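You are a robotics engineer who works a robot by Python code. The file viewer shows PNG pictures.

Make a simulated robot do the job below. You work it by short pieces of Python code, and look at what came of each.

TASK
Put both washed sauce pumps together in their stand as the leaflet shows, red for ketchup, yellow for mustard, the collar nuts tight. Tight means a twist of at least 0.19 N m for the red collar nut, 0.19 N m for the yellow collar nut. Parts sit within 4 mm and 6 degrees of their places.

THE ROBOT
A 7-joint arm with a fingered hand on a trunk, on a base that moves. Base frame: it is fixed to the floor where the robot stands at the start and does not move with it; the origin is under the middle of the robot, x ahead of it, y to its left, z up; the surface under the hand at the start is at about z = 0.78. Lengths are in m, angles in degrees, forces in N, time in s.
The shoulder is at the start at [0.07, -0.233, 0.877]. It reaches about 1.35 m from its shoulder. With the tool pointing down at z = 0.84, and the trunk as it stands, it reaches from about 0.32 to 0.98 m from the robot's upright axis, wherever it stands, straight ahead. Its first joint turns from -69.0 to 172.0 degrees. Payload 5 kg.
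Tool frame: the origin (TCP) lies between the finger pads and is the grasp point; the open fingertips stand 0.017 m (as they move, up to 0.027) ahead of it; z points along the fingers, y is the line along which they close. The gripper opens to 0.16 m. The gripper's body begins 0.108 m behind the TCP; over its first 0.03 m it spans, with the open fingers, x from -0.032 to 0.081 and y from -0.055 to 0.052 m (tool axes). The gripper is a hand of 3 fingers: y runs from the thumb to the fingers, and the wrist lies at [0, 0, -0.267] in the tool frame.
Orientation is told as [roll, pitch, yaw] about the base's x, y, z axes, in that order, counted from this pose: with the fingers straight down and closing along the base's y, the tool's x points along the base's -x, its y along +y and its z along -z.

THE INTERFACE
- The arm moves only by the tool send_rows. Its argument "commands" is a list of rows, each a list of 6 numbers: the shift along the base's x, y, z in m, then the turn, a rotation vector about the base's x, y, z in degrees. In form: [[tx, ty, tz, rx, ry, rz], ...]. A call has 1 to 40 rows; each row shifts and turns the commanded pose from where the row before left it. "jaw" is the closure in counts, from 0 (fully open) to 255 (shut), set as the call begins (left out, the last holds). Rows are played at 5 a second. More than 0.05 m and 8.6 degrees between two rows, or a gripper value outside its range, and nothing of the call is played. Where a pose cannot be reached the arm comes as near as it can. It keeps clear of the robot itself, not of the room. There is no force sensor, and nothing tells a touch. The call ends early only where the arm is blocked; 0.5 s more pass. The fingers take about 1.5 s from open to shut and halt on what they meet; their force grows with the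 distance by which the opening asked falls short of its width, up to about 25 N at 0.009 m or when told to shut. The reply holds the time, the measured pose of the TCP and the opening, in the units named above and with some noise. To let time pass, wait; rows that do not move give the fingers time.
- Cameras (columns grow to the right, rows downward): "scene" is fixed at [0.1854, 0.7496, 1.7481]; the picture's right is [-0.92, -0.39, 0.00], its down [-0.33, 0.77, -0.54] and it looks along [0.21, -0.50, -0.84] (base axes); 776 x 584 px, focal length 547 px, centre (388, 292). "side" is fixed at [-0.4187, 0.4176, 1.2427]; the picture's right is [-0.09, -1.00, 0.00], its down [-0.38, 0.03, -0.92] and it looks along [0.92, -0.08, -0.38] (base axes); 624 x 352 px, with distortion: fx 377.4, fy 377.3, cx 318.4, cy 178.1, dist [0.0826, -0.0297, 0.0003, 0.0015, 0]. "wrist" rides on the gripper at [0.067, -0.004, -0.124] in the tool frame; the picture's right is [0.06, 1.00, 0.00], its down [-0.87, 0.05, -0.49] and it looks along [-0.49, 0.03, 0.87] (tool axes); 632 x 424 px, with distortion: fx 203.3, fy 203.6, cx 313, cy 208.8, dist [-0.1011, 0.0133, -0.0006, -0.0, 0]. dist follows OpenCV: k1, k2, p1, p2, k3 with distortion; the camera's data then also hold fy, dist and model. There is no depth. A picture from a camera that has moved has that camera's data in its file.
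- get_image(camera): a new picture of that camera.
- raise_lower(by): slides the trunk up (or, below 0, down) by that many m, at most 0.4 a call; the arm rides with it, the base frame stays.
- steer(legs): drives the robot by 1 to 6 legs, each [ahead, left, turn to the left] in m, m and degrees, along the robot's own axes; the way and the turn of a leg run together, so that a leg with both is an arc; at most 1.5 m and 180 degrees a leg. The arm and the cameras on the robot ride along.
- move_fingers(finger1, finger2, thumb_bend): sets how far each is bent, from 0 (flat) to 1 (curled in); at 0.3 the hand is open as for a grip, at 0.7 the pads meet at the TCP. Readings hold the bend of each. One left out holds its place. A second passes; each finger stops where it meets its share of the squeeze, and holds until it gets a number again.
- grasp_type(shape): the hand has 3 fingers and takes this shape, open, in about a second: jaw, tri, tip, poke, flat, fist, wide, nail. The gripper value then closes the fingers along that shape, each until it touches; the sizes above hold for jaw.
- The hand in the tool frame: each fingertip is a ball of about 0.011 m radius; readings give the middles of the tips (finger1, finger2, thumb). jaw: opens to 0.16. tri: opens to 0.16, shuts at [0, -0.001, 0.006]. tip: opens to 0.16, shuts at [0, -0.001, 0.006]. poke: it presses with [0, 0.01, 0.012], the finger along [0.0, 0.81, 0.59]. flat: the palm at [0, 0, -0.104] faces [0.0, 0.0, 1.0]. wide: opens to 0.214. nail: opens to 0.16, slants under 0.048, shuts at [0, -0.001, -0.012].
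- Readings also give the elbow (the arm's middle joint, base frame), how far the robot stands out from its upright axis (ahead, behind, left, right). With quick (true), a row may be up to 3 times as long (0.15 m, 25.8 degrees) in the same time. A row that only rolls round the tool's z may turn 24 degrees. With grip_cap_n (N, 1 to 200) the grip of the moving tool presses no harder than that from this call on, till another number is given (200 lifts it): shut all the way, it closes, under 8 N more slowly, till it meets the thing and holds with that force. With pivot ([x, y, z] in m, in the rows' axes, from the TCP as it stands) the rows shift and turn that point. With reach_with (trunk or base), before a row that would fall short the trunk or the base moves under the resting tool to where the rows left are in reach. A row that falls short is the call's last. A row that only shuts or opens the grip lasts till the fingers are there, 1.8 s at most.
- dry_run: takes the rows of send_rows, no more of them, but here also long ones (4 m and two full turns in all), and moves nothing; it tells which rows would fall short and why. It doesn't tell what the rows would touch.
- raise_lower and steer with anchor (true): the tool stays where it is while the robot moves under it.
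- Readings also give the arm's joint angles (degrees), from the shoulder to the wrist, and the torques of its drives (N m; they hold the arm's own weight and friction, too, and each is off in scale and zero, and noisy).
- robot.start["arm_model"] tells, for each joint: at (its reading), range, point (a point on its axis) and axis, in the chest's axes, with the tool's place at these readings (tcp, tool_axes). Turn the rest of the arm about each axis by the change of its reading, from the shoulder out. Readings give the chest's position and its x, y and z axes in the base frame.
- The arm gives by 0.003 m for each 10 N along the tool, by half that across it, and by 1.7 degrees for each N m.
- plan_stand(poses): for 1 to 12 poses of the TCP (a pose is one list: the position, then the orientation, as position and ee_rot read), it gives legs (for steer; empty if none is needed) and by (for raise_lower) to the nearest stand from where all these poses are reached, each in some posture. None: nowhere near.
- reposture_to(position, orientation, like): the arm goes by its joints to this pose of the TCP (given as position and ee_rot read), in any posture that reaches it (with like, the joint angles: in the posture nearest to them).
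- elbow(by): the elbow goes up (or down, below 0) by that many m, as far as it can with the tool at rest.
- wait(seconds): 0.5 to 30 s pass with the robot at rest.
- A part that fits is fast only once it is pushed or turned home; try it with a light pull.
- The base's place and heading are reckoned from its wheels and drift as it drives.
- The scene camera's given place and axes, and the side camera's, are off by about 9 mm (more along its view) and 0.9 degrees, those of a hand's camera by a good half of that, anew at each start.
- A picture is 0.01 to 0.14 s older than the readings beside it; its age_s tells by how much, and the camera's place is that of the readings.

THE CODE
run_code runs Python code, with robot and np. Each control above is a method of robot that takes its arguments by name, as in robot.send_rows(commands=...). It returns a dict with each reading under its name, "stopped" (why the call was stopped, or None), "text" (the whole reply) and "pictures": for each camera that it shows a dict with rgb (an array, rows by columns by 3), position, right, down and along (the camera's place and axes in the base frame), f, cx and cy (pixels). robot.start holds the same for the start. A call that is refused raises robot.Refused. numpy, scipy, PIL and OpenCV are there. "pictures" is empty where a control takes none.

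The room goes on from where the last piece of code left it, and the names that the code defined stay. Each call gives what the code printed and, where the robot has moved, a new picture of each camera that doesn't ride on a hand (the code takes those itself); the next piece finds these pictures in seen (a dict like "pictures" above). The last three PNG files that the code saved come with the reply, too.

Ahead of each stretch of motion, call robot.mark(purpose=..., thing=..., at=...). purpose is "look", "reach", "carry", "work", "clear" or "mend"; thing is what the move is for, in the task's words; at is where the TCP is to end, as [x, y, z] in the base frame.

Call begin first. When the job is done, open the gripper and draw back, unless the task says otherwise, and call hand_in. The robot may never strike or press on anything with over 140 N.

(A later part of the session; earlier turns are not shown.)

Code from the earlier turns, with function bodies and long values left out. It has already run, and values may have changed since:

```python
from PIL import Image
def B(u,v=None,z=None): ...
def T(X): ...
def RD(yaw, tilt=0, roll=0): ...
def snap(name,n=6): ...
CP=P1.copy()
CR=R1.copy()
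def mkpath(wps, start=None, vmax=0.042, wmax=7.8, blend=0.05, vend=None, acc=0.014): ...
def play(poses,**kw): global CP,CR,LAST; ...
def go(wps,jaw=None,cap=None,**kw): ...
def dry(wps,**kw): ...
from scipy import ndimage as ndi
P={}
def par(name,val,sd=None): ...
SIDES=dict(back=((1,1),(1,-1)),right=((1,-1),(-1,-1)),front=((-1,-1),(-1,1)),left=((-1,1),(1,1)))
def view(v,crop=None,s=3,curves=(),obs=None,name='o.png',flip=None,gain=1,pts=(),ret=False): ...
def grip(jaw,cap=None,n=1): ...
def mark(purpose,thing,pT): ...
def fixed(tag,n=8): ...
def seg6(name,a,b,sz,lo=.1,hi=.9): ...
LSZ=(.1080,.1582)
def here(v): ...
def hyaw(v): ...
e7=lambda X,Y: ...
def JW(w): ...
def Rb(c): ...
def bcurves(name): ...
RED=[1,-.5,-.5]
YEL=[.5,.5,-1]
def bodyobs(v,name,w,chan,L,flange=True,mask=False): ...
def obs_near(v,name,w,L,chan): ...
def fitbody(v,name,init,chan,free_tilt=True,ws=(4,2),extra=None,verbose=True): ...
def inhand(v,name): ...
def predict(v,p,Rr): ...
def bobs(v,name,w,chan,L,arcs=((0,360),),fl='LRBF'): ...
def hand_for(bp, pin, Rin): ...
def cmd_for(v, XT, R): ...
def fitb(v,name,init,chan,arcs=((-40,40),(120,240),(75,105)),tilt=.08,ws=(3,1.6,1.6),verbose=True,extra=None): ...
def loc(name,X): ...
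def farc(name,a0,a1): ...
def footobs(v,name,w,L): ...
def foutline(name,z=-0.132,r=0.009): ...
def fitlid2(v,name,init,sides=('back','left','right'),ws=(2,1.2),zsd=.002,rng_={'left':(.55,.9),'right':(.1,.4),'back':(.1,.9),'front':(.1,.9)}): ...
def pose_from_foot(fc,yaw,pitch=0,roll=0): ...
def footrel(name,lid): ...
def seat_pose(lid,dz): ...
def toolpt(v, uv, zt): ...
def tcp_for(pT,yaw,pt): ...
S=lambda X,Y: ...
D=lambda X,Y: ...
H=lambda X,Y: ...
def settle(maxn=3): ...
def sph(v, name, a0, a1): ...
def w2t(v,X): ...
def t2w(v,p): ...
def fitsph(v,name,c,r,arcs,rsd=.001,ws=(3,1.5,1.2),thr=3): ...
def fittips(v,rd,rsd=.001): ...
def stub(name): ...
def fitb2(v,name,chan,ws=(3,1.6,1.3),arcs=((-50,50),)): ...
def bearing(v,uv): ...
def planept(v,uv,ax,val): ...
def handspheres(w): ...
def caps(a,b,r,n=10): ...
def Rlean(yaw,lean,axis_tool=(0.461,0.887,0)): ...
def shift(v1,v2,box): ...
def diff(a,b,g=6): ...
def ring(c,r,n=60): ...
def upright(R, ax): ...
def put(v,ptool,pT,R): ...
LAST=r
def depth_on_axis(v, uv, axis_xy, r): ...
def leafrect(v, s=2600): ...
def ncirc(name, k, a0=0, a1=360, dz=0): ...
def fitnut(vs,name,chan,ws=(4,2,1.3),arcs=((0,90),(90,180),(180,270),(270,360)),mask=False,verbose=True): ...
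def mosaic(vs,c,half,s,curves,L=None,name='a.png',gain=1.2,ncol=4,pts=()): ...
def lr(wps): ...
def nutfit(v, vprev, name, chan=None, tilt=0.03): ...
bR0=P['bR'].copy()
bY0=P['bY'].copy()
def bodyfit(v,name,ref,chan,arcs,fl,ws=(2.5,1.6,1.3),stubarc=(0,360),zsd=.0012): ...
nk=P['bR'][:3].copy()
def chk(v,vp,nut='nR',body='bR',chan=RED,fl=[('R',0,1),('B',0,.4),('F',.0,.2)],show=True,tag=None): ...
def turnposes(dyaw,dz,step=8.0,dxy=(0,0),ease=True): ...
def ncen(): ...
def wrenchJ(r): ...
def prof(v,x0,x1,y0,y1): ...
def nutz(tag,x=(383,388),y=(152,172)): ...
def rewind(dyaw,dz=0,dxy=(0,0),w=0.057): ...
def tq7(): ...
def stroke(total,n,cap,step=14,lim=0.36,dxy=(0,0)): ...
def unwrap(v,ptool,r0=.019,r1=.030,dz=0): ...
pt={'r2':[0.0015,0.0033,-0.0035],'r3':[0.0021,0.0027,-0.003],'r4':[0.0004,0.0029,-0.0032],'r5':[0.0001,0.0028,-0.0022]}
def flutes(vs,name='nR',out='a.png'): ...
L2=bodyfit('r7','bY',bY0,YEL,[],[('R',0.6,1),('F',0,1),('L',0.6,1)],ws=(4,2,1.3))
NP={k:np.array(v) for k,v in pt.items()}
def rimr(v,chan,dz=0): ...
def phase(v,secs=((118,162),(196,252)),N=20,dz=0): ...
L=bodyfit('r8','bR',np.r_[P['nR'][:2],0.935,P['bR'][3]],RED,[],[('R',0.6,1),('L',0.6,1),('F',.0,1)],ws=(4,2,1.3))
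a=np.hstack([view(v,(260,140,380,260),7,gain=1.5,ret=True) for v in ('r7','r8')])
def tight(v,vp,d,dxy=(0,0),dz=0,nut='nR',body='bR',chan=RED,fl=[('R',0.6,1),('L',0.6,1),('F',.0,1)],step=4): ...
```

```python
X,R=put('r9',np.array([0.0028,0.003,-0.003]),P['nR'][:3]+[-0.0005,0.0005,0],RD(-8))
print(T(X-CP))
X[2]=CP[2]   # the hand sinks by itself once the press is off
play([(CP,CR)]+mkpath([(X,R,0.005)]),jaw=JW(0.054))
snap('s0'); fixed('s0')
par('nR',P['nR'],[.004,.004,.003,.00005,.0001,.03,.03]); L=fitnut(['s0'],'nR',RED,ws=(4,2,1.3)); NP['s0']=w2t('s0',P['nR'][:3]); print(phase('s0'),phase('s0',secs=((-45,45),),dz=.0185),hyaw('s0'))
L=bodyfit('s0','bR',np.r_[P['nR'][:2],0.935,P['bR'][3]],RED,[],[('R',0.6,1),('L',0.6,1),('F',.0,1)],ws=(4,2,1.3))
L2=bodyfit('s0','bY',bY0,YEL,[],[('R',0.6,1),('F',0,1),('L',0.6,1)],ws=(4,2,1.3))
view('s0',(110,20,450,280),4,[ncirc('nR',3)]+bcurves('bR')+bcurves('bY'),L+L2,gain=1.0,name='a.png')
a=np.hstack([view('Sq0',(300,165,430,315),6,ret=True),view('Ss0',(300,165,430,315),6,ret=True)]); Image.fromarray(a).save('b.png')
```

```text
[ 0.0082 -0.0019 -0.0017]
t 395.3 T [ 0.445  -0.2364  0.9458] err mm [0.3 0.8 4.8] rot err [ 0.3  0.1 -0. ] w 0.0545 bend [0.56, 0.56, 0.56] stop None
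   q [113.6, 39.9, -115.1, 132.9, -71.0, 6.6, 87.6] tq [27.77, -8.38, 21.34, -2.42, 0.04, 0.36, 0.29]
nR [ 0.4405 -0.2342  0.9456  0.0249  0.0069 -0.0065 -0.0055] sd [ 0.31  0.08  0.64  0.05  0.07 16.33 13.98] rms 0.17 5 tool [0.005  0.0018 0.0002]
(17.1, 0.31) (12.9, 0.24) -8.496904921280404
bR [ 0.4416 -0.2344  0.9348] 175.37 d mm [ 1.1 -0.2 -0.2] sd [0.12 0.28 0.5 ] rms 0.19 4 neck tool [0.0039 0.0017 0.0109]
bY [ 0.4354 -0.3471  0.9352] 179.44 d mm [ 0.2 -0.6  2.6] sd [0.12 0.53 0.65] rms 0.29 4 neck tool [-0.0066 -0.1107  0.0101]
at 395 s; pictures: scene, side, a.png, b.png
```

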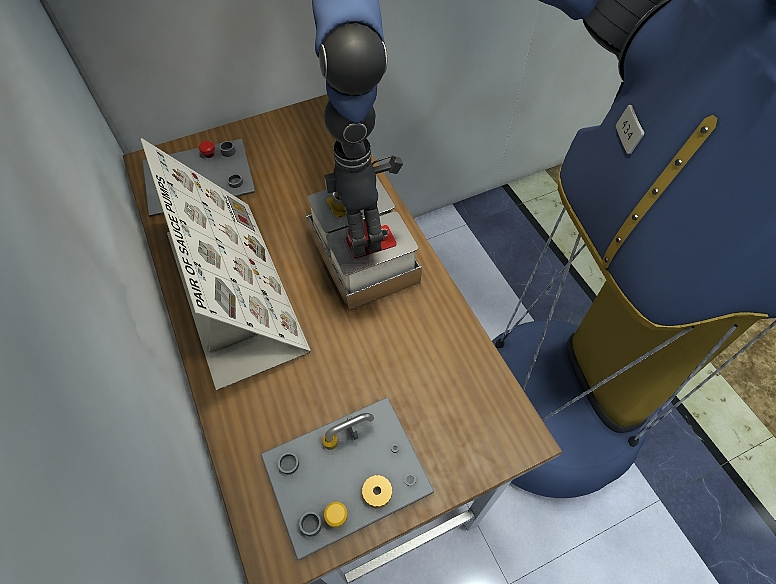

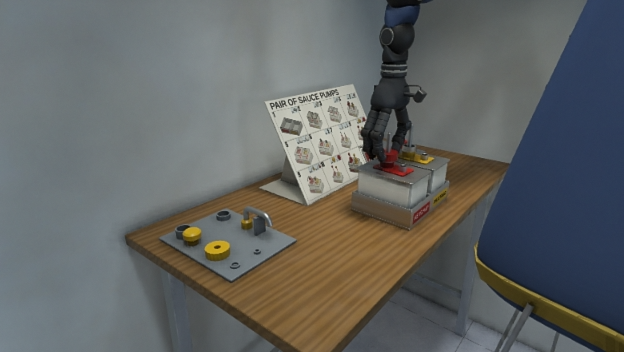

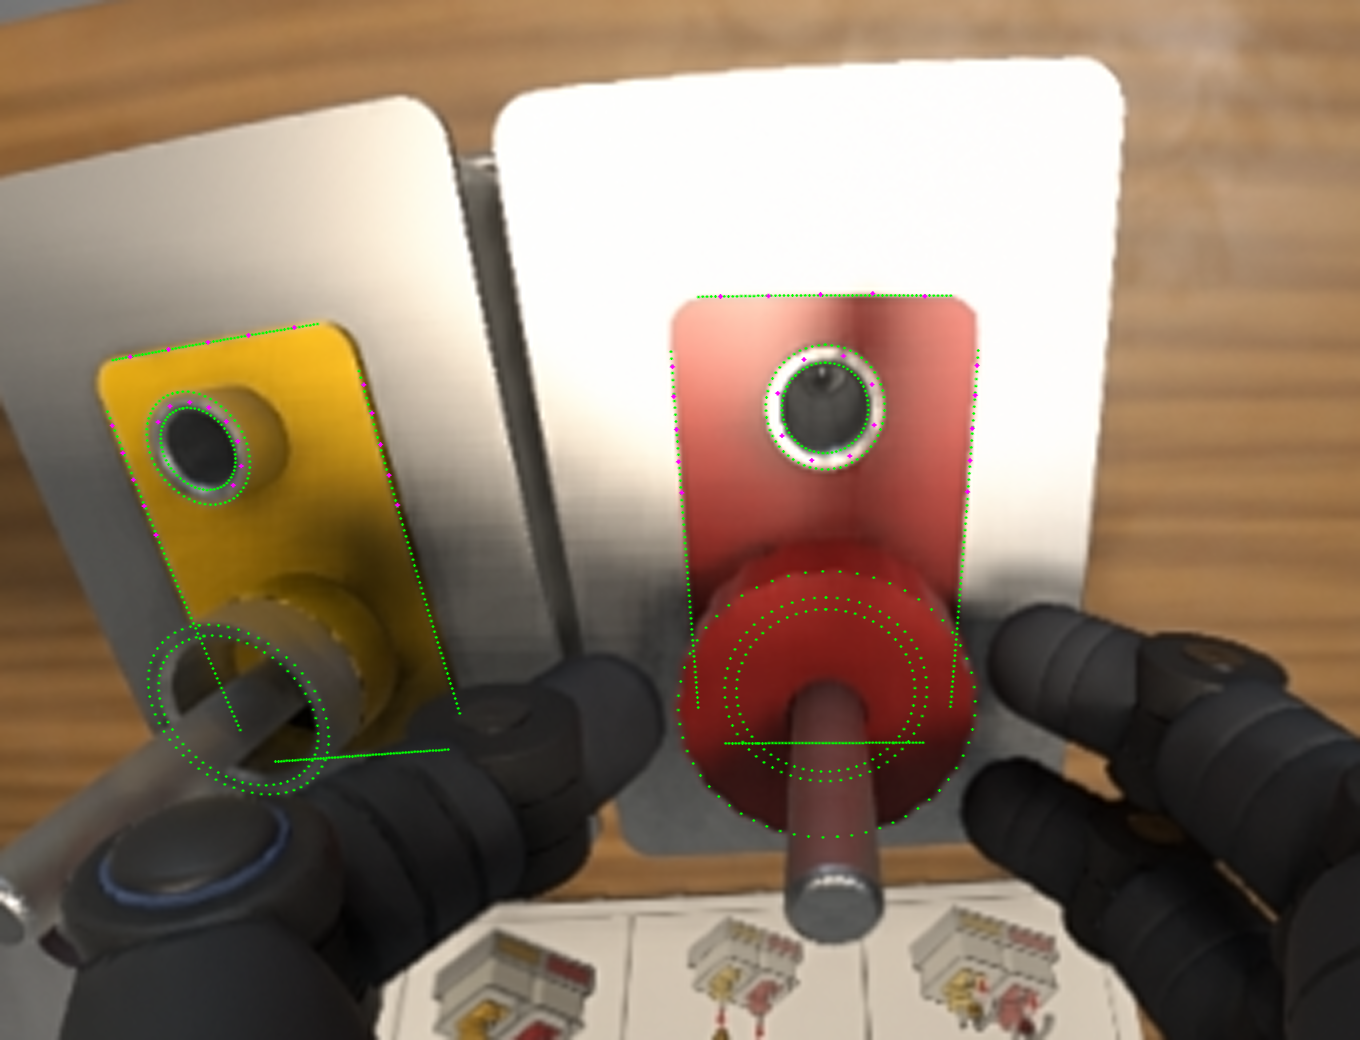

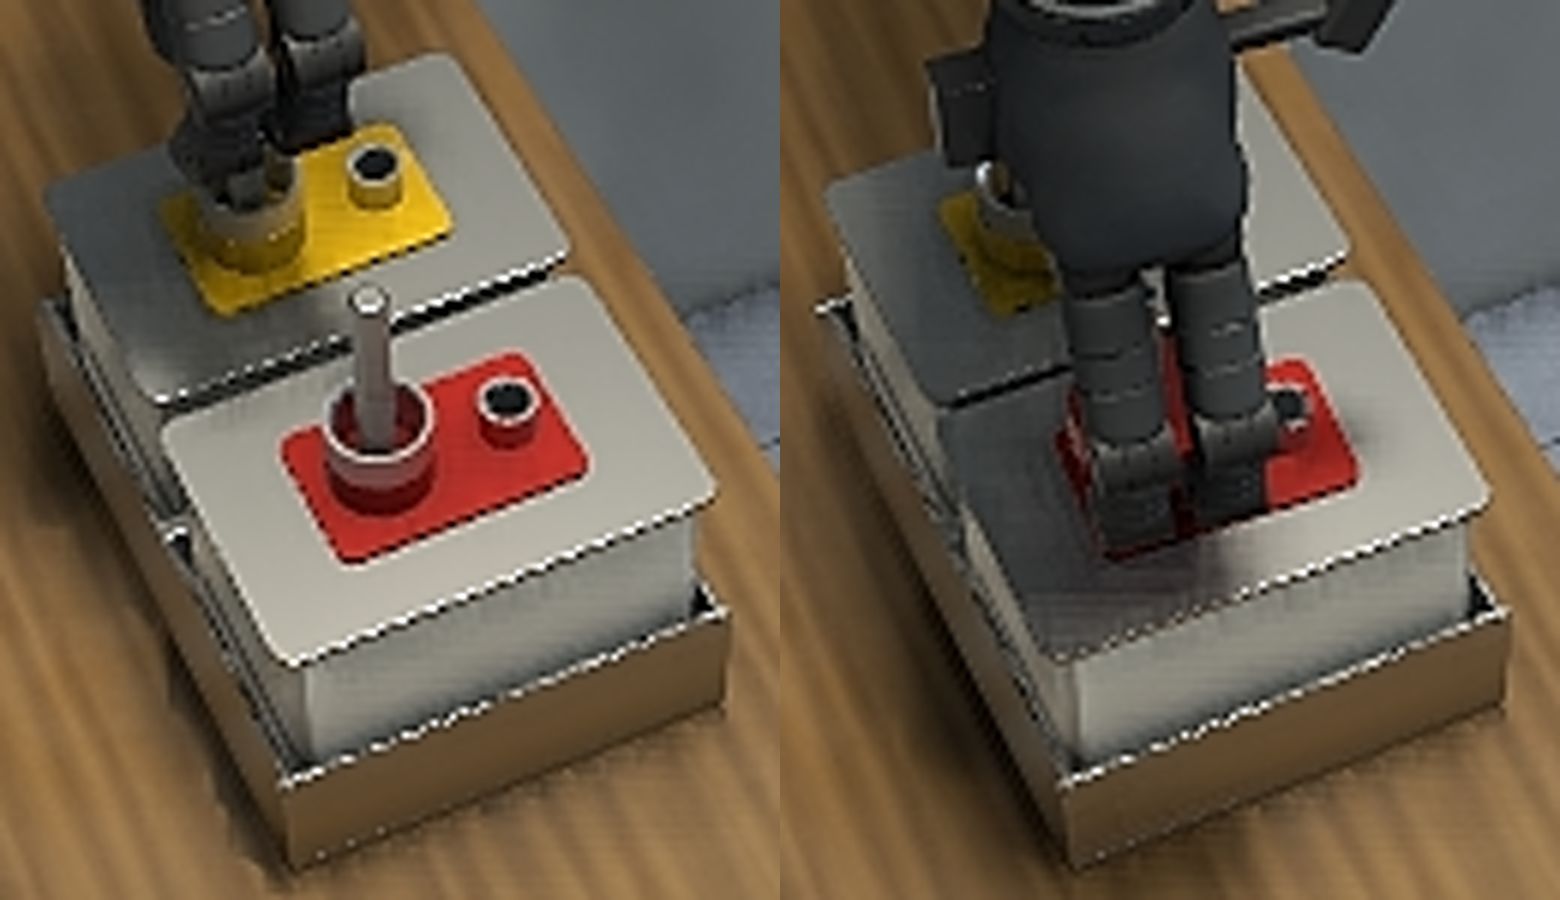

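```python
play([(CP+B(-0.0008,-0.0005,-0.0025),CR)]); grip(255,200); settle()
snap('s1'); nutfit('s1','s0','nR'); NP['s1']=w2t('s1',P['nR'][:3]); print(phase('s1'),phase('s1',secs=((-45,45),),dz=.0185),hyaw('s1'),LAST['joint torques'])
PV=np.r_[NP['s1'][:2]+[0.0005,-0.0006],0]
tight('s2','s1',8,dz=-0.0008)
```

```text
t 395.9 T [ 0.4439 -0.2383  0.943 ] err mm [ 0.1 -0.6  4.5] rot err [ 0.3 -0.  -0. ] w 0.0545 bend [0.56, 0.56, 0.56] stop None
   q [113.4, 40.1, -115.2, 133.1, -70.9, 6.3, 87.7] tq [28.43, -7.4, 21.5, -2.41, 0.11, 0.27, 0.26]
t 397.0 T [ 0.4441 -0.2384  0.9428] err mm [ 0.3 -0.7  4.3] rot err [ 0.3 -0.  -0. ] w 0.0414 bend [0.59, 0.61, 0.6] stop None
   q [113.4, 40.1, -115.2, 133.1, -70.9, 6.3, 87.6] tq [28.38, -7.84, 22.0, -2.26, 0.17, 0.51, 0.19]
   tips [[0.0145, 0.0317, 0.0064], [-0.015, 0.0285, 0.0064], [-0.0001, -0.0323, 0.0049]]
   settle 0.0412 [[0.0145, 0.0317, 0.0064], [-0.015, 0.0285, 0.0064], [-0.0001, -0.0309, 0.0041]] [ 0.4 -0.8  4.2]
   settle 0.0412 [[0.0145, 0.0317, 0.0064], [-0.015, 0.0285, 0.0064], [-0.0001, -0.0309, 0.0041]] [ 0.3 -0.8  4.2]
nR [ 0.4397 -0.234   0.9451  0.0249  0.0069 -0.0053 -0.0043] sd [ 0.35  0.09  0.71  0.05  0.07 16.95 14.32] rms 0.27 5 tool [ 0.004   0.0028 -0.0027]
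(16.6, 0.1) (12.5, 0.24) -8.464726421221606 [28.38, -8.32, 22.45, -1.7, 0.33, 0.58, 0.21]
t 398.7 T [ 0.4415 -0.2376  0.9419] err mm [-1.9  0.7  4.2] rot err [0.4 0.1 0.8] w 0.0411 bend [0.6, 0.61, 0.6] stop None
   q [113.0, 40.4, -114.8, 133.1, -71.3, 6.3, 94.7] tq [25.85, -8.6, 19.67, -0.09, 0.38, 0.83, 0.48]
nR [ 0.4393 -0.2355  0.945   0.0249  0.0069 -0.0039 -0.0029] sd [ 0.33  0.09  0.67  0.05  0.07 16.85 13.95] rms 0.22 5 tool [ 0.0043  0.0031 -0.003 ]
phase (16.6, 0.1) (12.9, 0.3) (14.5, 0.11) (14.3, 0.29) hand yaw -15.7 tq7 0.48 [[0.0145, 0.0317, 0.0064], [-0.0154, 0.0283, 0.0053], [-0.0001, -0.0309, 0.0041]]
bR [ 0.4404 -0.2354  0.9346] 175.04 d mm [ 1.   0.  -0.4] sd [0.11 0.27 0.5 ] rms 0.2 4 neck tool [0.0033 0.0034 0.0073]
stand (array([-0.09,  0.07]), 0.897) (array([ 0.1 , -0.06]), 0.924)
at 399 s; pictures: scene, side, a.png
```

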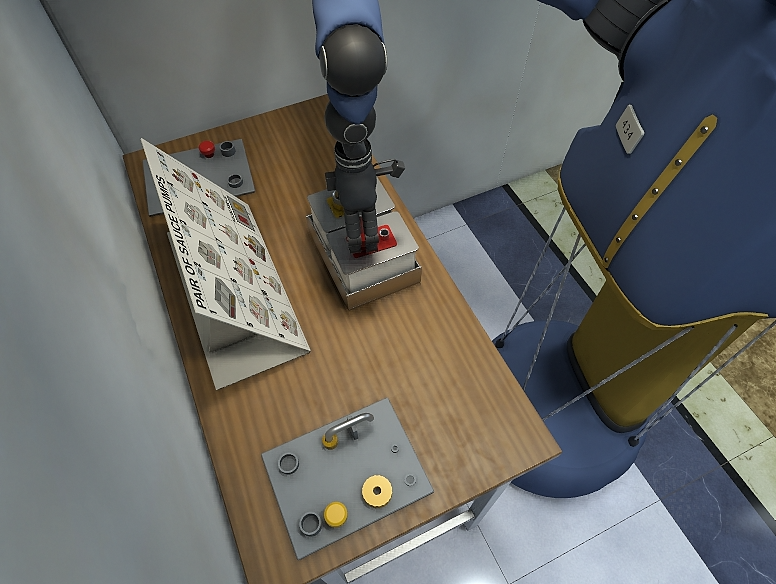

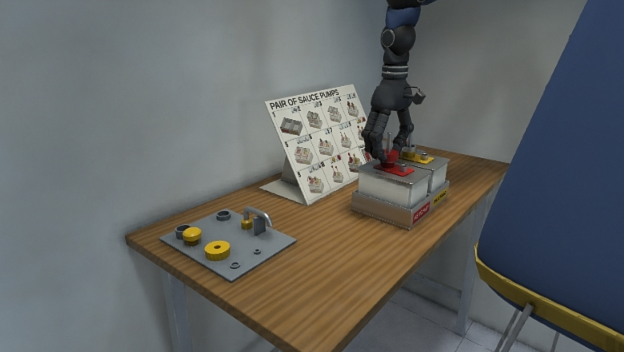

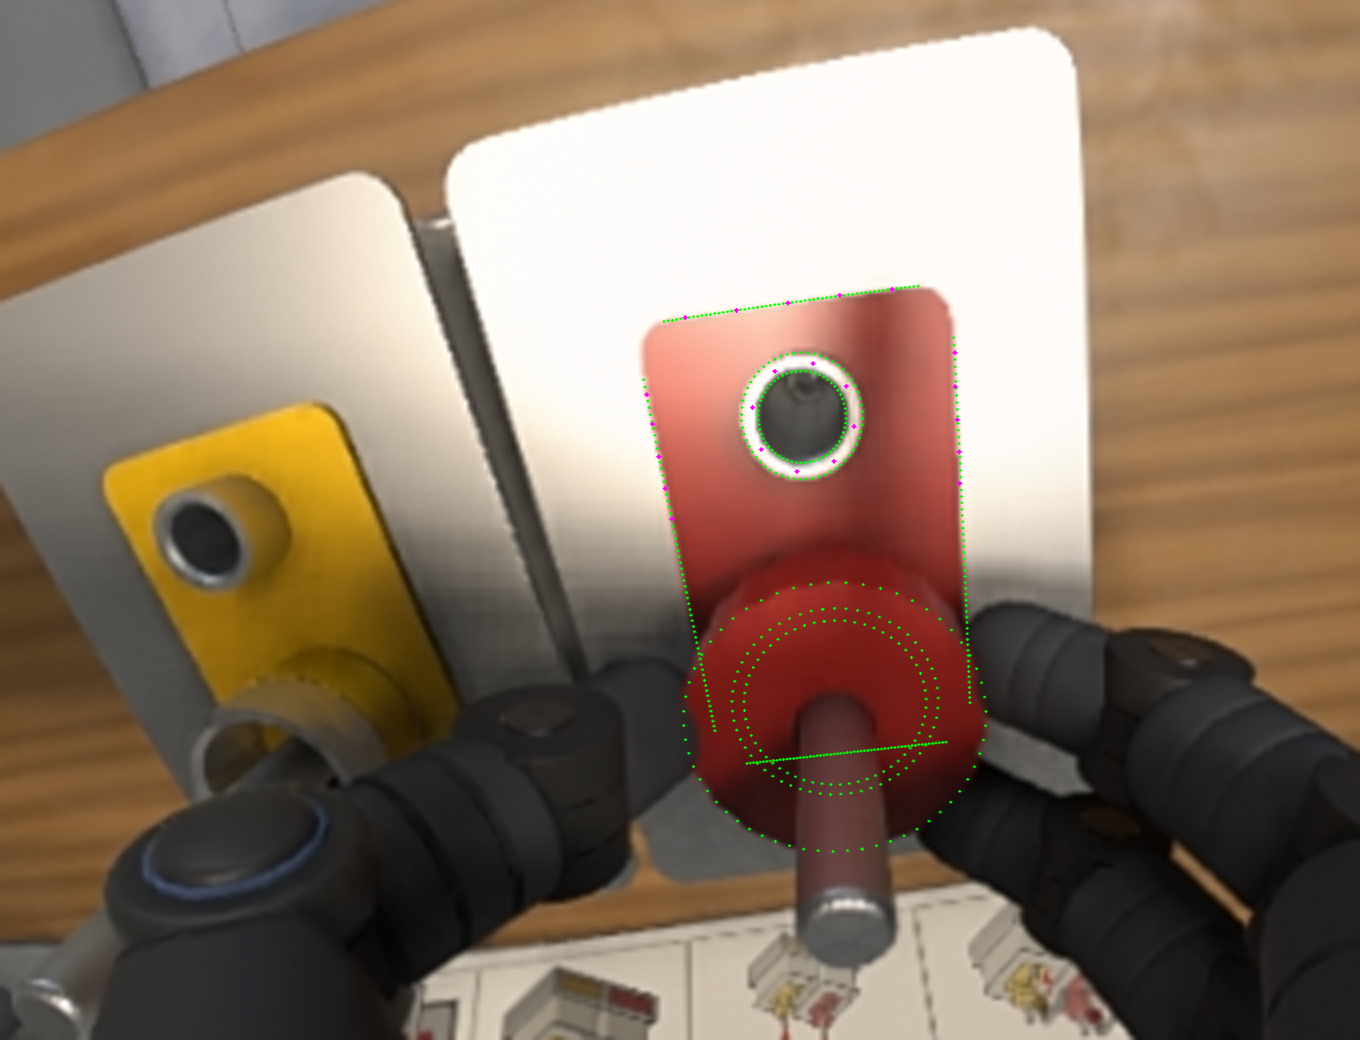

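```python
tight('s3','s2',7)
a=np.hstack([view(v,(260,130,380,250),6,gain=1.6,ret=True) for v in ('s1','s2','s3')]); Image.fromarray(a).save('b.png')
```

```text
t 399.5 T [ 0.4423 -0.2389  0.9417] err mm [-0.6 -0.3  4. ] rot err [ 0.2 -0.1  0.8] w 0.0408 bend [0.59, 0.62, 0.6] stop None
   q [113.2, 40.3, -114.9, 133.2, -71.3, 6.1, 101.7] tq [27.36, -9.6, 22.18, -0.44, 1.47, 0.9, 0.67]
nR [ 0.4391 -0.2362  0.9461  0.0249  0.0069 -0.0078  0.0018] sd [ 0.31  0.12  0.65  0.05  0.07 16.36 13.57] rms 0.2 5 tool [ 0.0052  0.003  -0.0033]
phase (12.9, 0.3) (11.7, 0.44) (8.3, 0.06) (11.4, 0.27) hand yaw -22.5 tq7 0.67 [[0.0145, 0.0317, 0.0064], [-0.0148, 0.0266, 0.0061], [-0.0001, -0.0309, 0.0041]]
bR [ 0.4401 -0.2365  0.9356] 174.81 d mm [ 1.  -0.2  0.6] sd [0.12 0.28 0.5 ] rms 0.23 4 neck tool [0.0042 0.0031 0.0071]
stand (array([-0.12,  0.08]), 0.893) (array([ 0.11, -0.05]), 0.907)
at 400 s; pictures: scene, side, a.png
```

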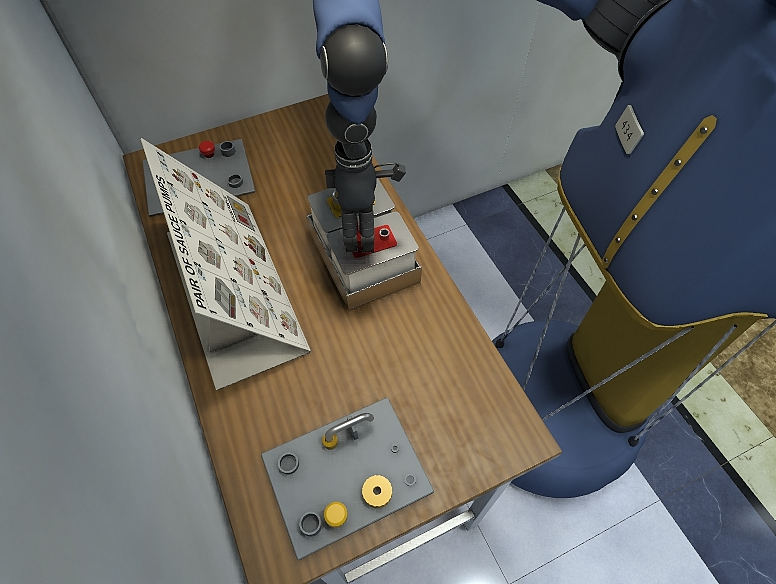

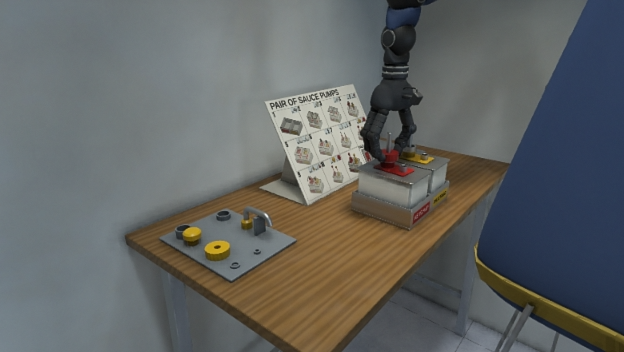

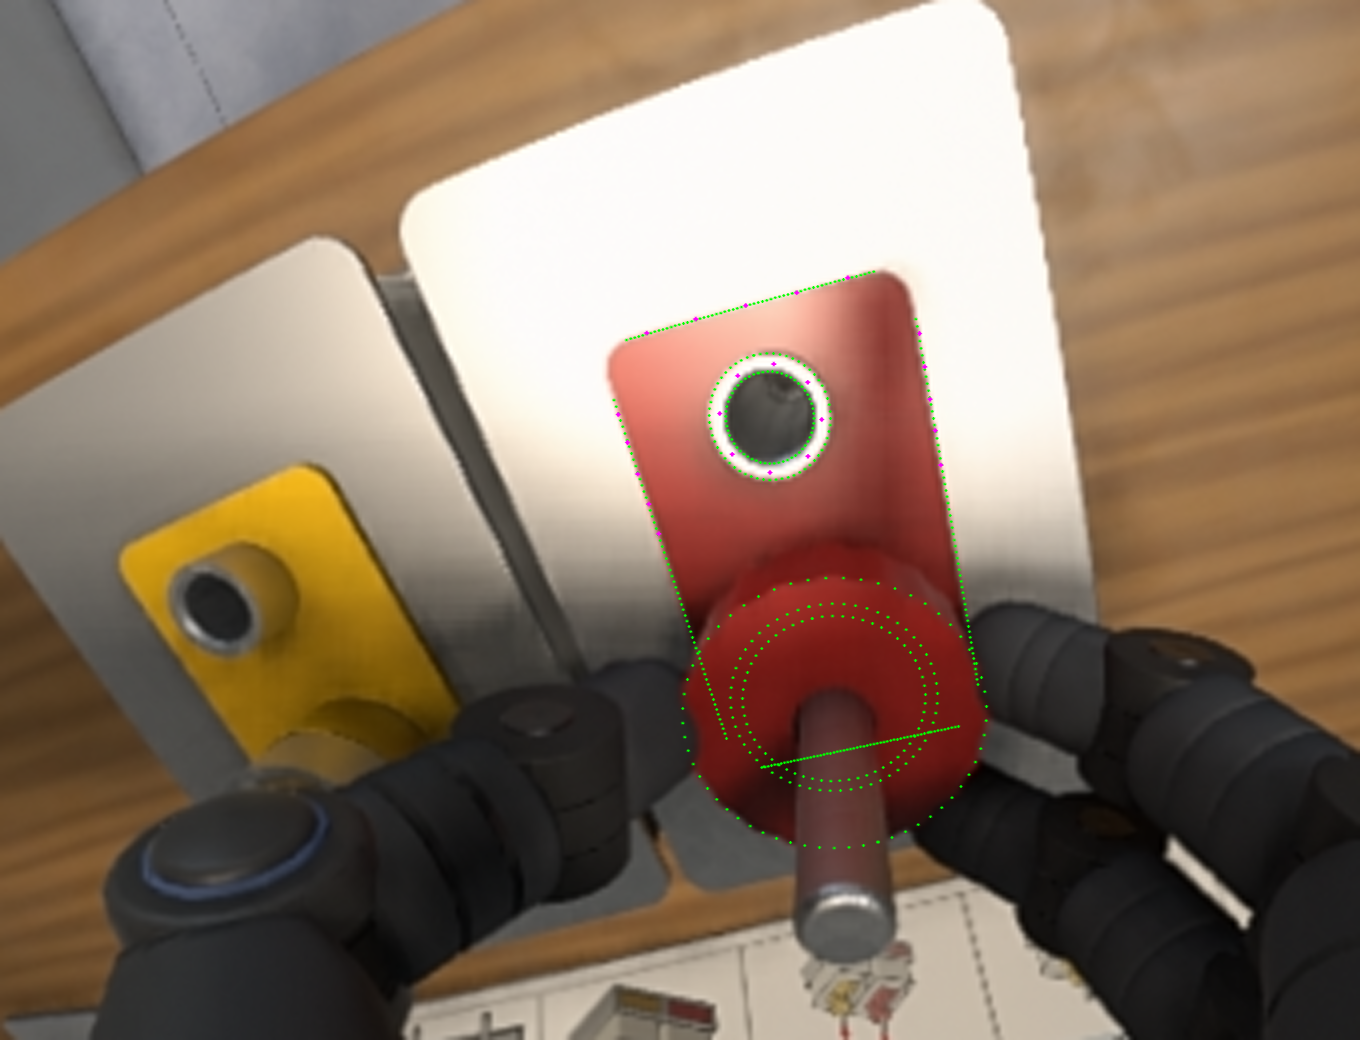

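```python
print(SIDES,LSZ,P['lidK6'],P['lidY6'],P['jarK'],P['jarY'],P['stand'],P['slotL'],P['slotR'])
lidK0=P['lidK6'].copy(); lidY0=P['lidY6'].copy()
def both(v,flR=[('R',0.6,1),('L',0.6,1),('F',.0,1)],flY=[('R',0.6,1),('F',0,1),('L',0.7,1)],rngK={'left':(.05,.5),'right':(.5,.95),'front':(.1,.9)},rngY={'left':(.1,.4),'right':(.6,.9),'front':(.1,.6)},sy=('front','left'),show=True,crop=(90,0,470,280),yR=None,yY=None):
    L=bodyfit(v,'bR',P['bR'].copy(),RED,[],flR,ws=(4,2,1.3)); L+=bodyfit(v,'bY',P['bY'].copy(),YEL,[],flY,ws=(4,2,1.3))
    L+=fitlid2(v,'lidK6',P['lidK6'],sides=('front','left','right'),ws=(5,2,1.2),rng_=rngK)
    L+=fitlid2(v,'lidY6',P['lidY6'],sides=sy,ws=(5,2,1.2),rng_=rngY)
    if show: view(v,crop,3.6,bcurves('bR')+bcurves('bY')+[seg6(n,*SIDES[k],LSZ,0,1) for n in ('lidK6','lidY6') for k in SIDES],L,gain=1.0,name='a.png')
for k in SIDES: print(k,seg6('lidK6',*SIDES[k],LSZ,0,1)(P,np.array([0,1.])).round(4).tolist())
both('s3')
```

```text
{'back': ((1, 1), (1, -1)), 'right': ((1, -1), (-1, -1)), 'front': ((-1, -1), (-1, 1)), 'left': ((-1, 1), (1, 1))} (0.108, 0.1582) [ 0.4186 -0.233   0.9018  1.5664 -0.      0.    ] [ 0.4164 -0.3487  0.9028  1.5581  0.      0.    ] [ 0.417  -0.2332  0.8989 -0.0067  0.147   0.0965] [ 0.4148 -0.3487  0.8992 -0.0168  0.1473  0.0966] [ 0.4176 -0.2925  0.8365 -0.013   0.1609  0.2277] [ 0.3997  0.1336  0.7934 -0.0156  0.0388  0.0768] [ 0.4209 -0.7441  0.7936  0.0562  0.0378  0.0764]
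back [[0.3398, -0.1787, 0.9018], [0.498, -0.1794, 0.9018]]
right [[0.498, -0.1794, 0.9018], [0.4975, -0.2874, 0.9018]]
front [[0.4975, -0.2874, 0.9018], [0.3393, -0.2867, 0.9018]]
left [[0.3393, -0.2867, 0.9018], [0.3398, -0.1787, 0.9018]]
bR [ 0.4401 -0.2365  0.9358] 174.7 d mm [-0.  -0.1  0.1] sd [0.12 0.29 0.5 ] rms 0.22 4 neck tool [0.0042 0.003  0.007 ]
bY [ 0.4351 -0.3481  0.9366] 179.49 d mm [-0.3 -1.   1.4] sd [0.13 0.58 0.64] rms 0.33 4 neck tool [-0.0339 -0.1019  0.0061]
lidK6 [ 0.4192 -0.2342  0.903 ] 88.0 [0.0002 0.0002 0.0003] 3 0.23
lidY6 [ 0.4153 -0.3492  0.9031] 89.22 [0.0005 0.0018 0.0016] 2 0.07
at 400 s; pictures: a.png
```

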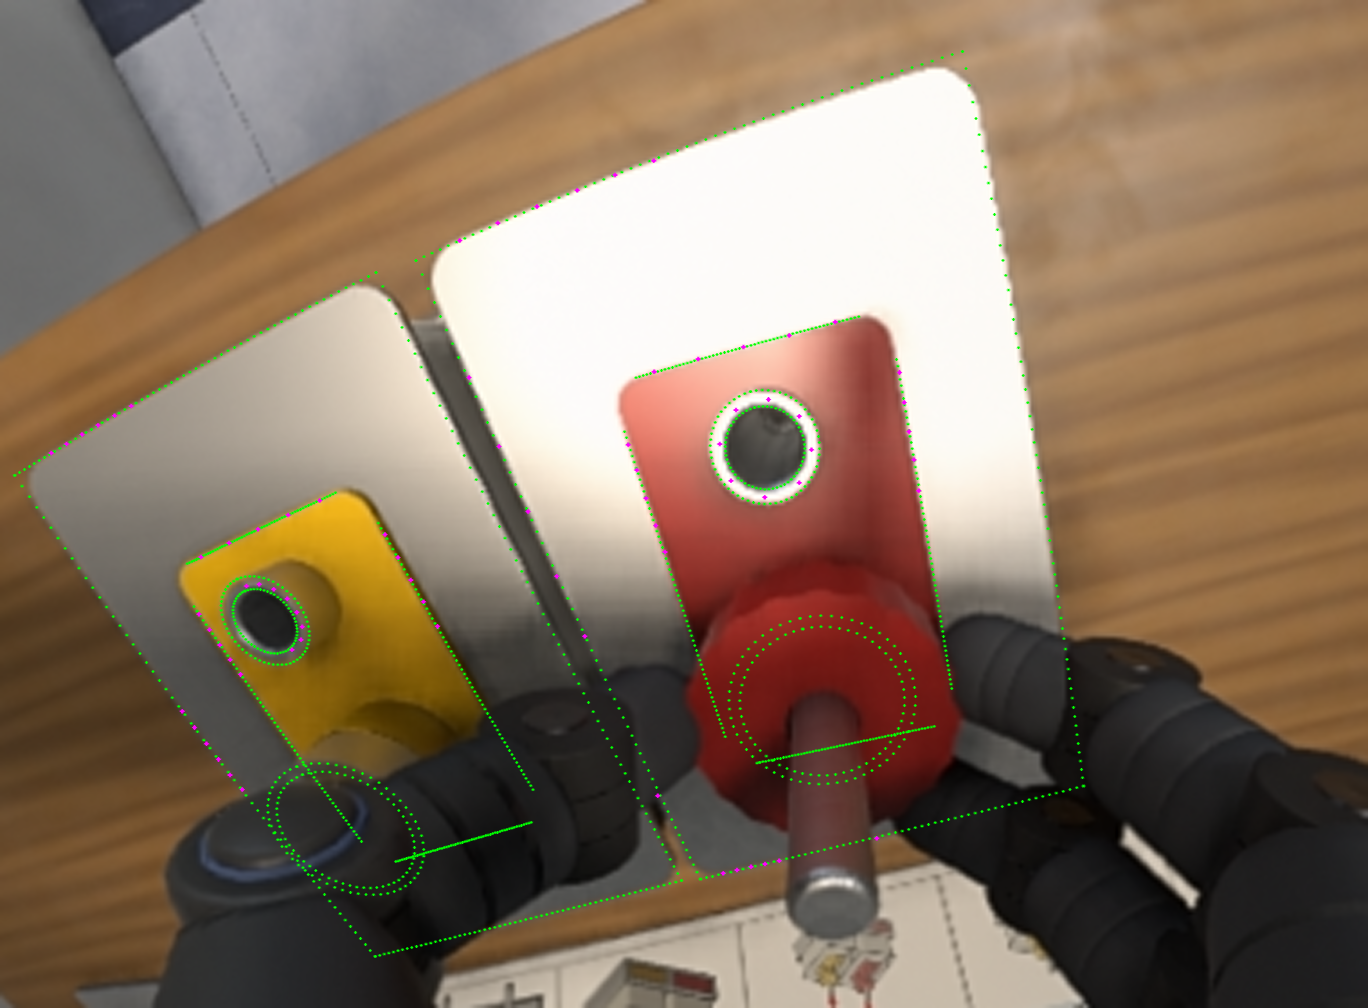

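```python
PV=np.r_[NP['s3'][:2]+[0.0005,-0.0006],0]
play(turnposes(5.0,0.0005,step=2.5,dxy=(-0.001,0.0014),ease=False))
snap('s4'); nutfit('s4','s3','nR'); NP['s4']=w2t('s4',P['nR'][:3]); print(phase('s4'),phase('s4',secs=((-40,40),)),hyaw('s4'))
P['bR'][3]+=np.radians(3.5); P['bR'][:2]=P['nR'][:2]+[0.001,0]
both('s4')
```

```text
t 400.4 T [ 0.4403 -0.2373  0.9417] err mm [-2.1 -0.4  3.5] rot err [0.2 0.  0.1] w 0.0403 bend [0.59, 0.62, 0.6] stop None
   q [113.1, 40.1, -114.8, 133.3, -71.3, 6.3, 97.8] tq [28.36, -9.14, 23.67, -2.37, 1.11, 0.45, 0.34]
nR [ 0.4366 -0.233   0.9446  0.0249  0.007  -0.0155 -0.0062] sd [ 0.32  0.1   0.66  0.05  0.07 17.39 14.36] rms 0.25 5 tool [ 0.0058  0.0029 -0.0035]
(12.8, 0.36) (13.8, 0.29) -18.54964473998387
bR [ 0.4379 -0.233   0.9342] 177.41 d mm [ 0.3  0.  -1.6] sd [0.12 0.31 0.52] rms 0.28 4 neck tool [0.0045 0.0033 0.0069]
bY [ 0.4346 -0.3463  0.9353] 179.39 d mm [-0.5  1.7 -1.3] sd [0.13 0.55 0.62] rms 0.44 4 neck tool [-0.0284 -0.1052  0.0055]
lidK6 [ 0.4185 -0.2333  0.9013] 87.4 [0.0001 0.0002 0.0002] 3 0.08
lidY6 [ 0.4151 -0.347   0.902 ] 89.16 [0.0005 0.0018 0.0016] 2 0.03
at 400 s; pictures: scene, side, a.png
```

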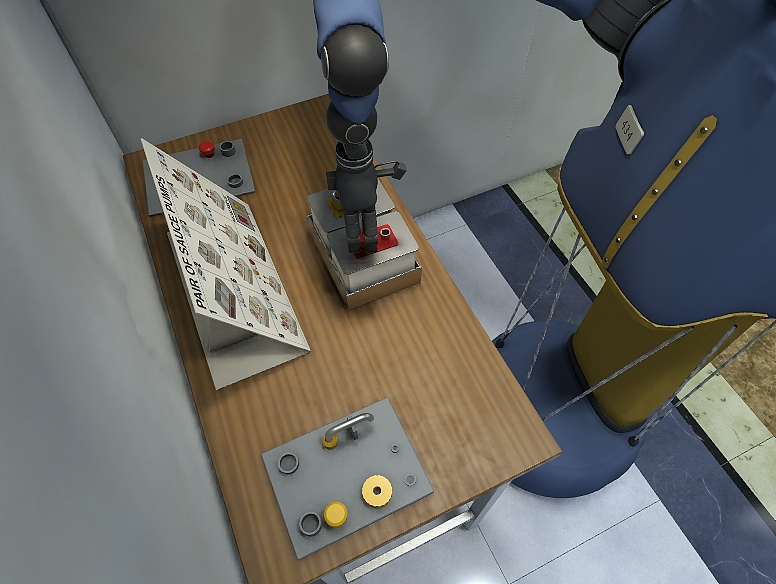

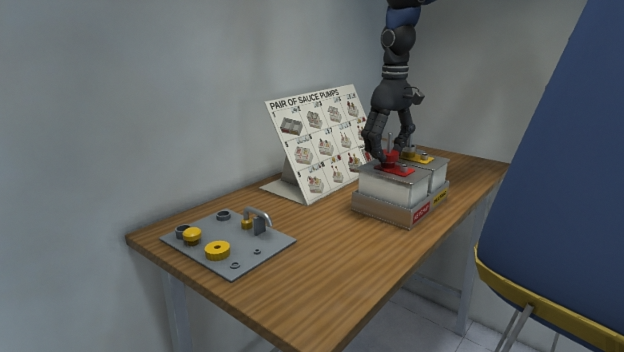

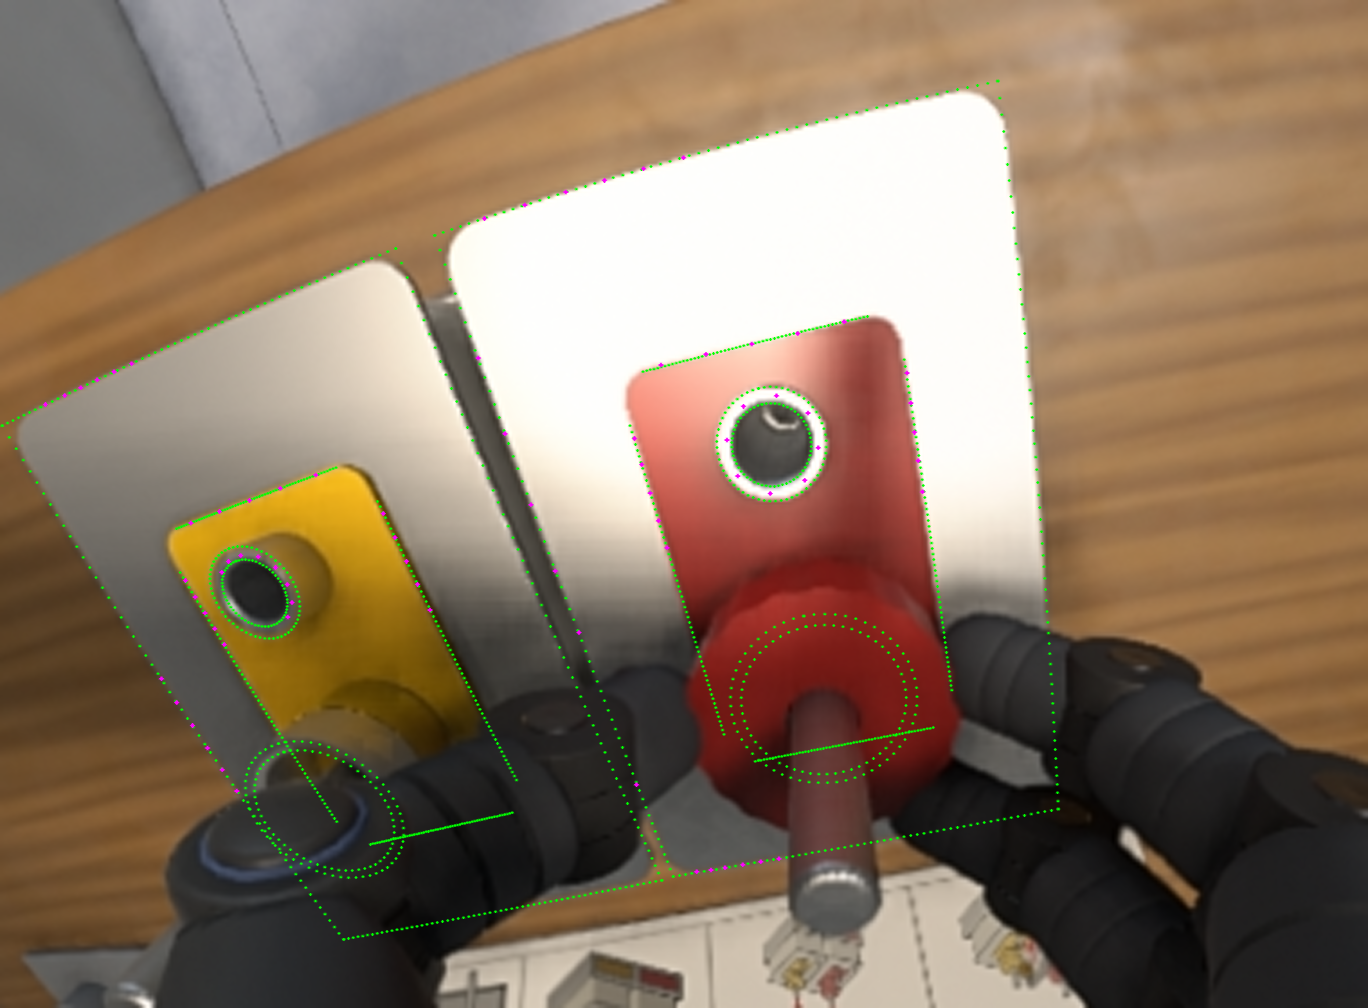

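```python
bR1=P['bR'].copy(); nR1=P['nR'].copy()
par('nY',[0.605,0.1793,0.8076,.0249,.0067,0,0],[.004,.004,.002,.0001,.0002,1e-5,1e-5])
fitnut(['m7','j0','k0'],'nY',YEL)
NT=np.array([0.0,0.003,0.0005])
pg=tcp_for(P['nY'][:3],150,NT); c0=T(CP)
mark('clear','red collar nut',c0+[0,0,0.085])
wps=[(B(c0+[-0.002,0,0.092]),RD(10)),(B(0.51,0.04,1.02),RD(105)),(B(pg+[0,0,0.10]),RD(150)),(B(pg+[0,0,0.04]),RD(150))]
ps=mkpath(wps,blend=[0.02,0.08,0.05]); dry(wps,blend=[0.02,0.08,0.05])
grip(JW(0.070))
mark('reach','yellow collar nut',pg)
play(ps)
snap('s5'); fixed('s5')
P['nY0']=P['nY'].copy()
par('nY',P['nY0'],[.004,.004,.0005,.0003,.0003,1e-5,1e-5])
L=fitnut(['s5'],'nY',YEL)
view('s5',(180,60,450,280),4,[ncirc('nY',3),ncirc('nY',4)],L,name='a.png',gain=1.0)
mosaic(['Ss5','Ds5'],nk,45,8,[],name='b.png',ncol=2)
```

```text
nY [ 0.6061  0.1791  0.8078  0.025   0.0068 -0.      0.    ] sd [0.13 0.09 0.42 0.08 0.07 0.01 0.01] rms 0.34 8 tool [-0.0351  0.0729  0.0257]
26 rows: every row is in reach
fingertips at the last pose, as now bent (base frame): [[0.3, 0.544, 0.846], [0.27, 0.54, 0.846], [0.267, 0.6, 0.848]]
t 401.6 T [ 0.4424 -0.2366  0.9431] err mm [0.  0.3 4.9] rot err [ 0.2 -0.  -0.2] w 0.0694 bend [0.53, 0.53, 0.52] stop None
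   q [113.1, 40.1, -114.7, 133.2, -71.3, 6.3, 97.9] tq [28.34, -7.33, 21.94, -3.03, 0.01, 0.26, 0.23]
   tips [[0.0148, 0.0455, 0.0055], [-0.0148, 0.0435, 0.0055], [-0.0002, -0.0469, 0.0036]]
t 407.7 T [0.6081 0.182  0.8511] err mm [0.5 0.2 2.8] rot err [ 0.1 -0.   0.1] w 0.0697 bend [0.53, 0.53, 0.52] stop None
   q [109.4, -11.0, -121.3, 93.6, -53.9, 16.7, -56.4] tq [33.74, 13.01, 21.68, -7.63, 0.08, 0.3, 0.19]
nY [ 0.6057  0.1799  0.8078  0.025   0.0067 -0.      0.    ] sd [0.21 0.12 0.48 0.12 0.08 0.01 0.01] rms 0.09 5 tool [-0.0009  0.0041  0.0433]
at 408 s; pictures: scene, side, a.png, b.png
```

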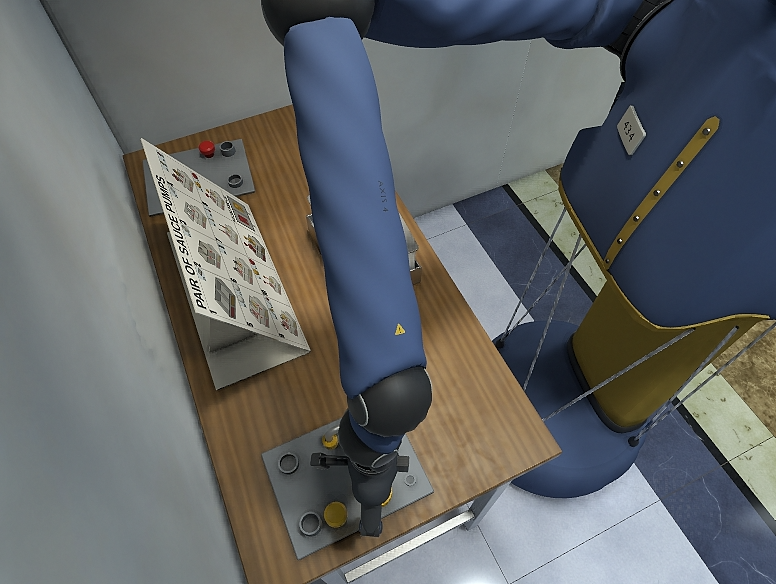

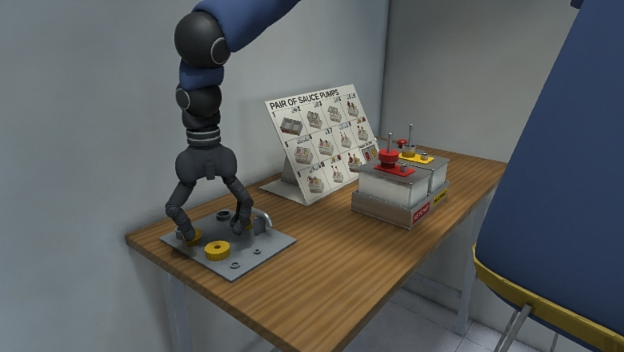

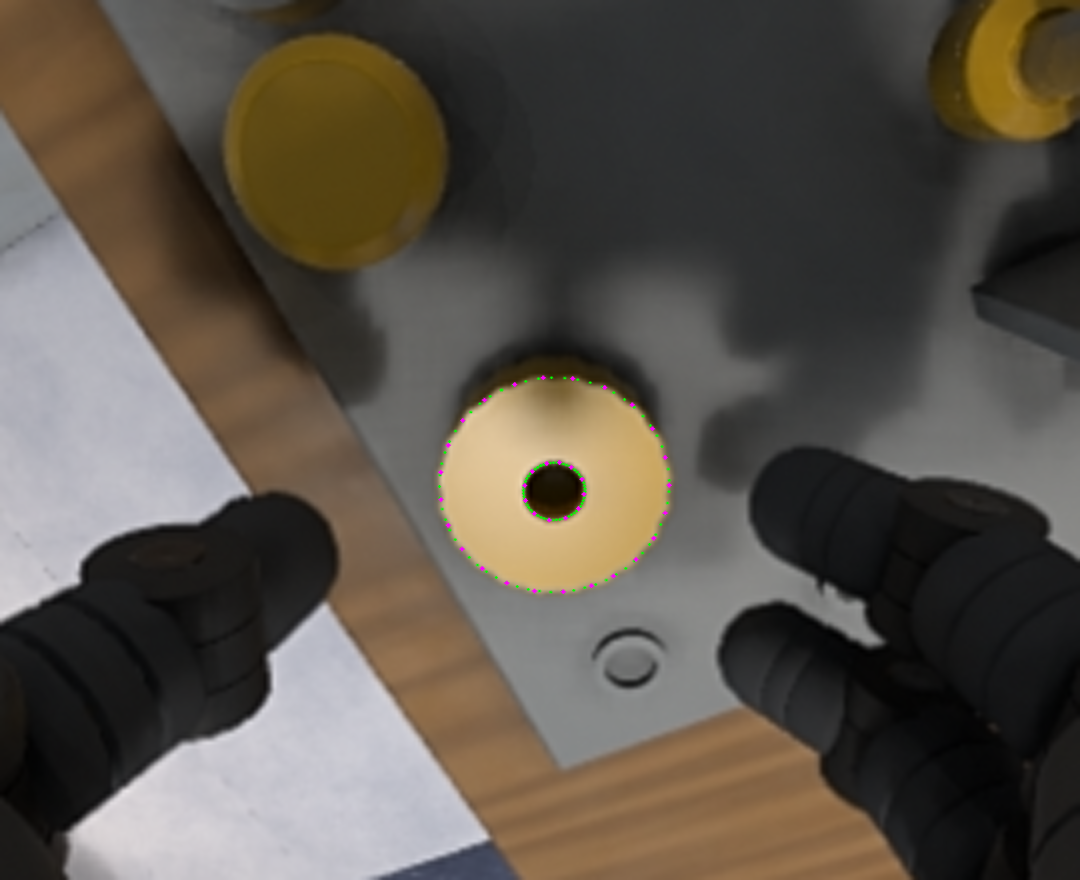

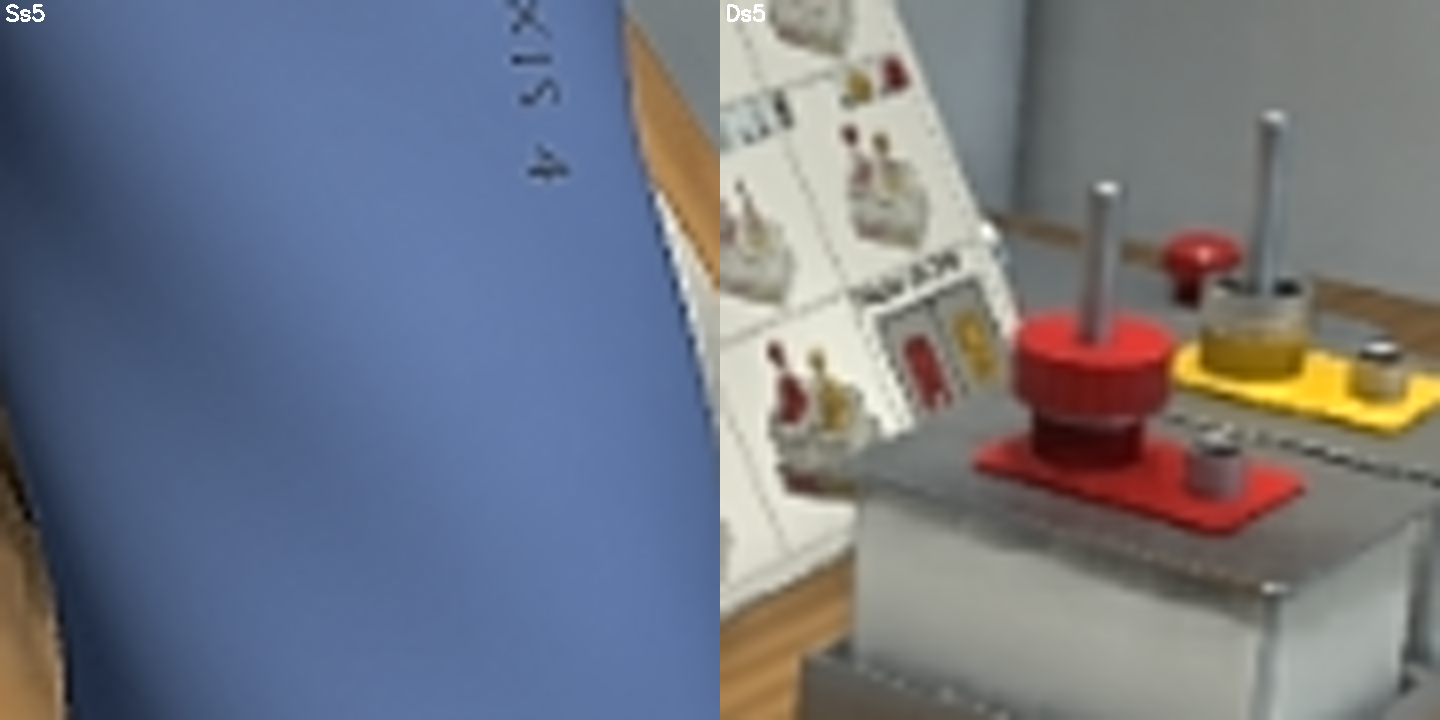

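```python
X,R=put('s5',NT+[0,0,-0.0003],P['nY'][:3],RD(150))
go([(X,R,0.02)],jaw=JW(0.062))
snap('s6')
par('nY',P['nY'],[.004,.004,.003,.00005,.0001,1e-5,1e-5])
L=fitnut(['s6'],'nY',YEL); print(here('s6'))
p=w2t('s6',P['nY'][:3])
if p[2]<0.002 and abs(p[0])<0.002 and abs(p[1]-.003)<0.002:
    grip(255,20); settle(); snap('s7'); L=nutfit('s7','s6','nY')
    view('s7',(230,110,410,280),6,[ncirc('nY',3),ncirc('nY',4)],L,name='a.png',gain=1.1)
else: view('s6',(230,110,410,280),6,[ncirc('nY',3),ncirc('nY',4)],L,name='a.png',gain=1.1)
```

```text
t 408.8 T [0.6065 0.1805 0.808 ] err mm [ 0.4 -0.9  2.8] rot err [0.3 0.1 0.2] w 0.0611 bend [0.55, 0.54, 0.55] stop None
   q [104.6, -10.8, -121.0, 92.2, -55.6, 12.9, -58.1] tq [34.88, 9.05, 22.58, -5.71, 0.06, 0.25, 0.26]
nY [ 0.6057  0.1784  0.8078  0.025   0.0068 -0.      0.    ] sd [0.24 0.13 0.49 0.05 0.06 0.01 0.01] rms 0.1 5 tool [0.0002 0.0023 0.0006]
[0.6067 0.1805 0.8084]
t 410.2 T [0.6063 0.1808 0.8079] err mm [ 0.1 -0.6  2.7] rot err [0.3 0.1 0.2] w 0.0417 bend [0.6, 0.6, 0.59] stop None
   q [104.6, -10.8, -121.1, 92.2, -55.6, 12.9, -58.1] tq [34.66, 9.21, 23.15, -5.83, -0.01, 0.25, 0.29]
   tips [[0.0149, 0.031, 0.0065], [-0.015, 0.0292, 0.006], [-0.0001, -0.0328, 0.0037]]
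   settle 0.0417 [[0.0149, 0.031, 0.0065], [-0.015, 0.0292, 0.006], [-0.0001, -0.0328, 0.0037]] [-0.  -0.6  2.7]
nY [0.6048 0.1783 0.8095 0.025  0.0068 0.0004 0.004 ] sd [ 0.32  0.17  0.67  0.05  0.06 14.94 14.25] rms 0.15 5 tool [ 0.0011  0.0021 -0.0004]
at 411 s; pictures: scene, side, a.png
```

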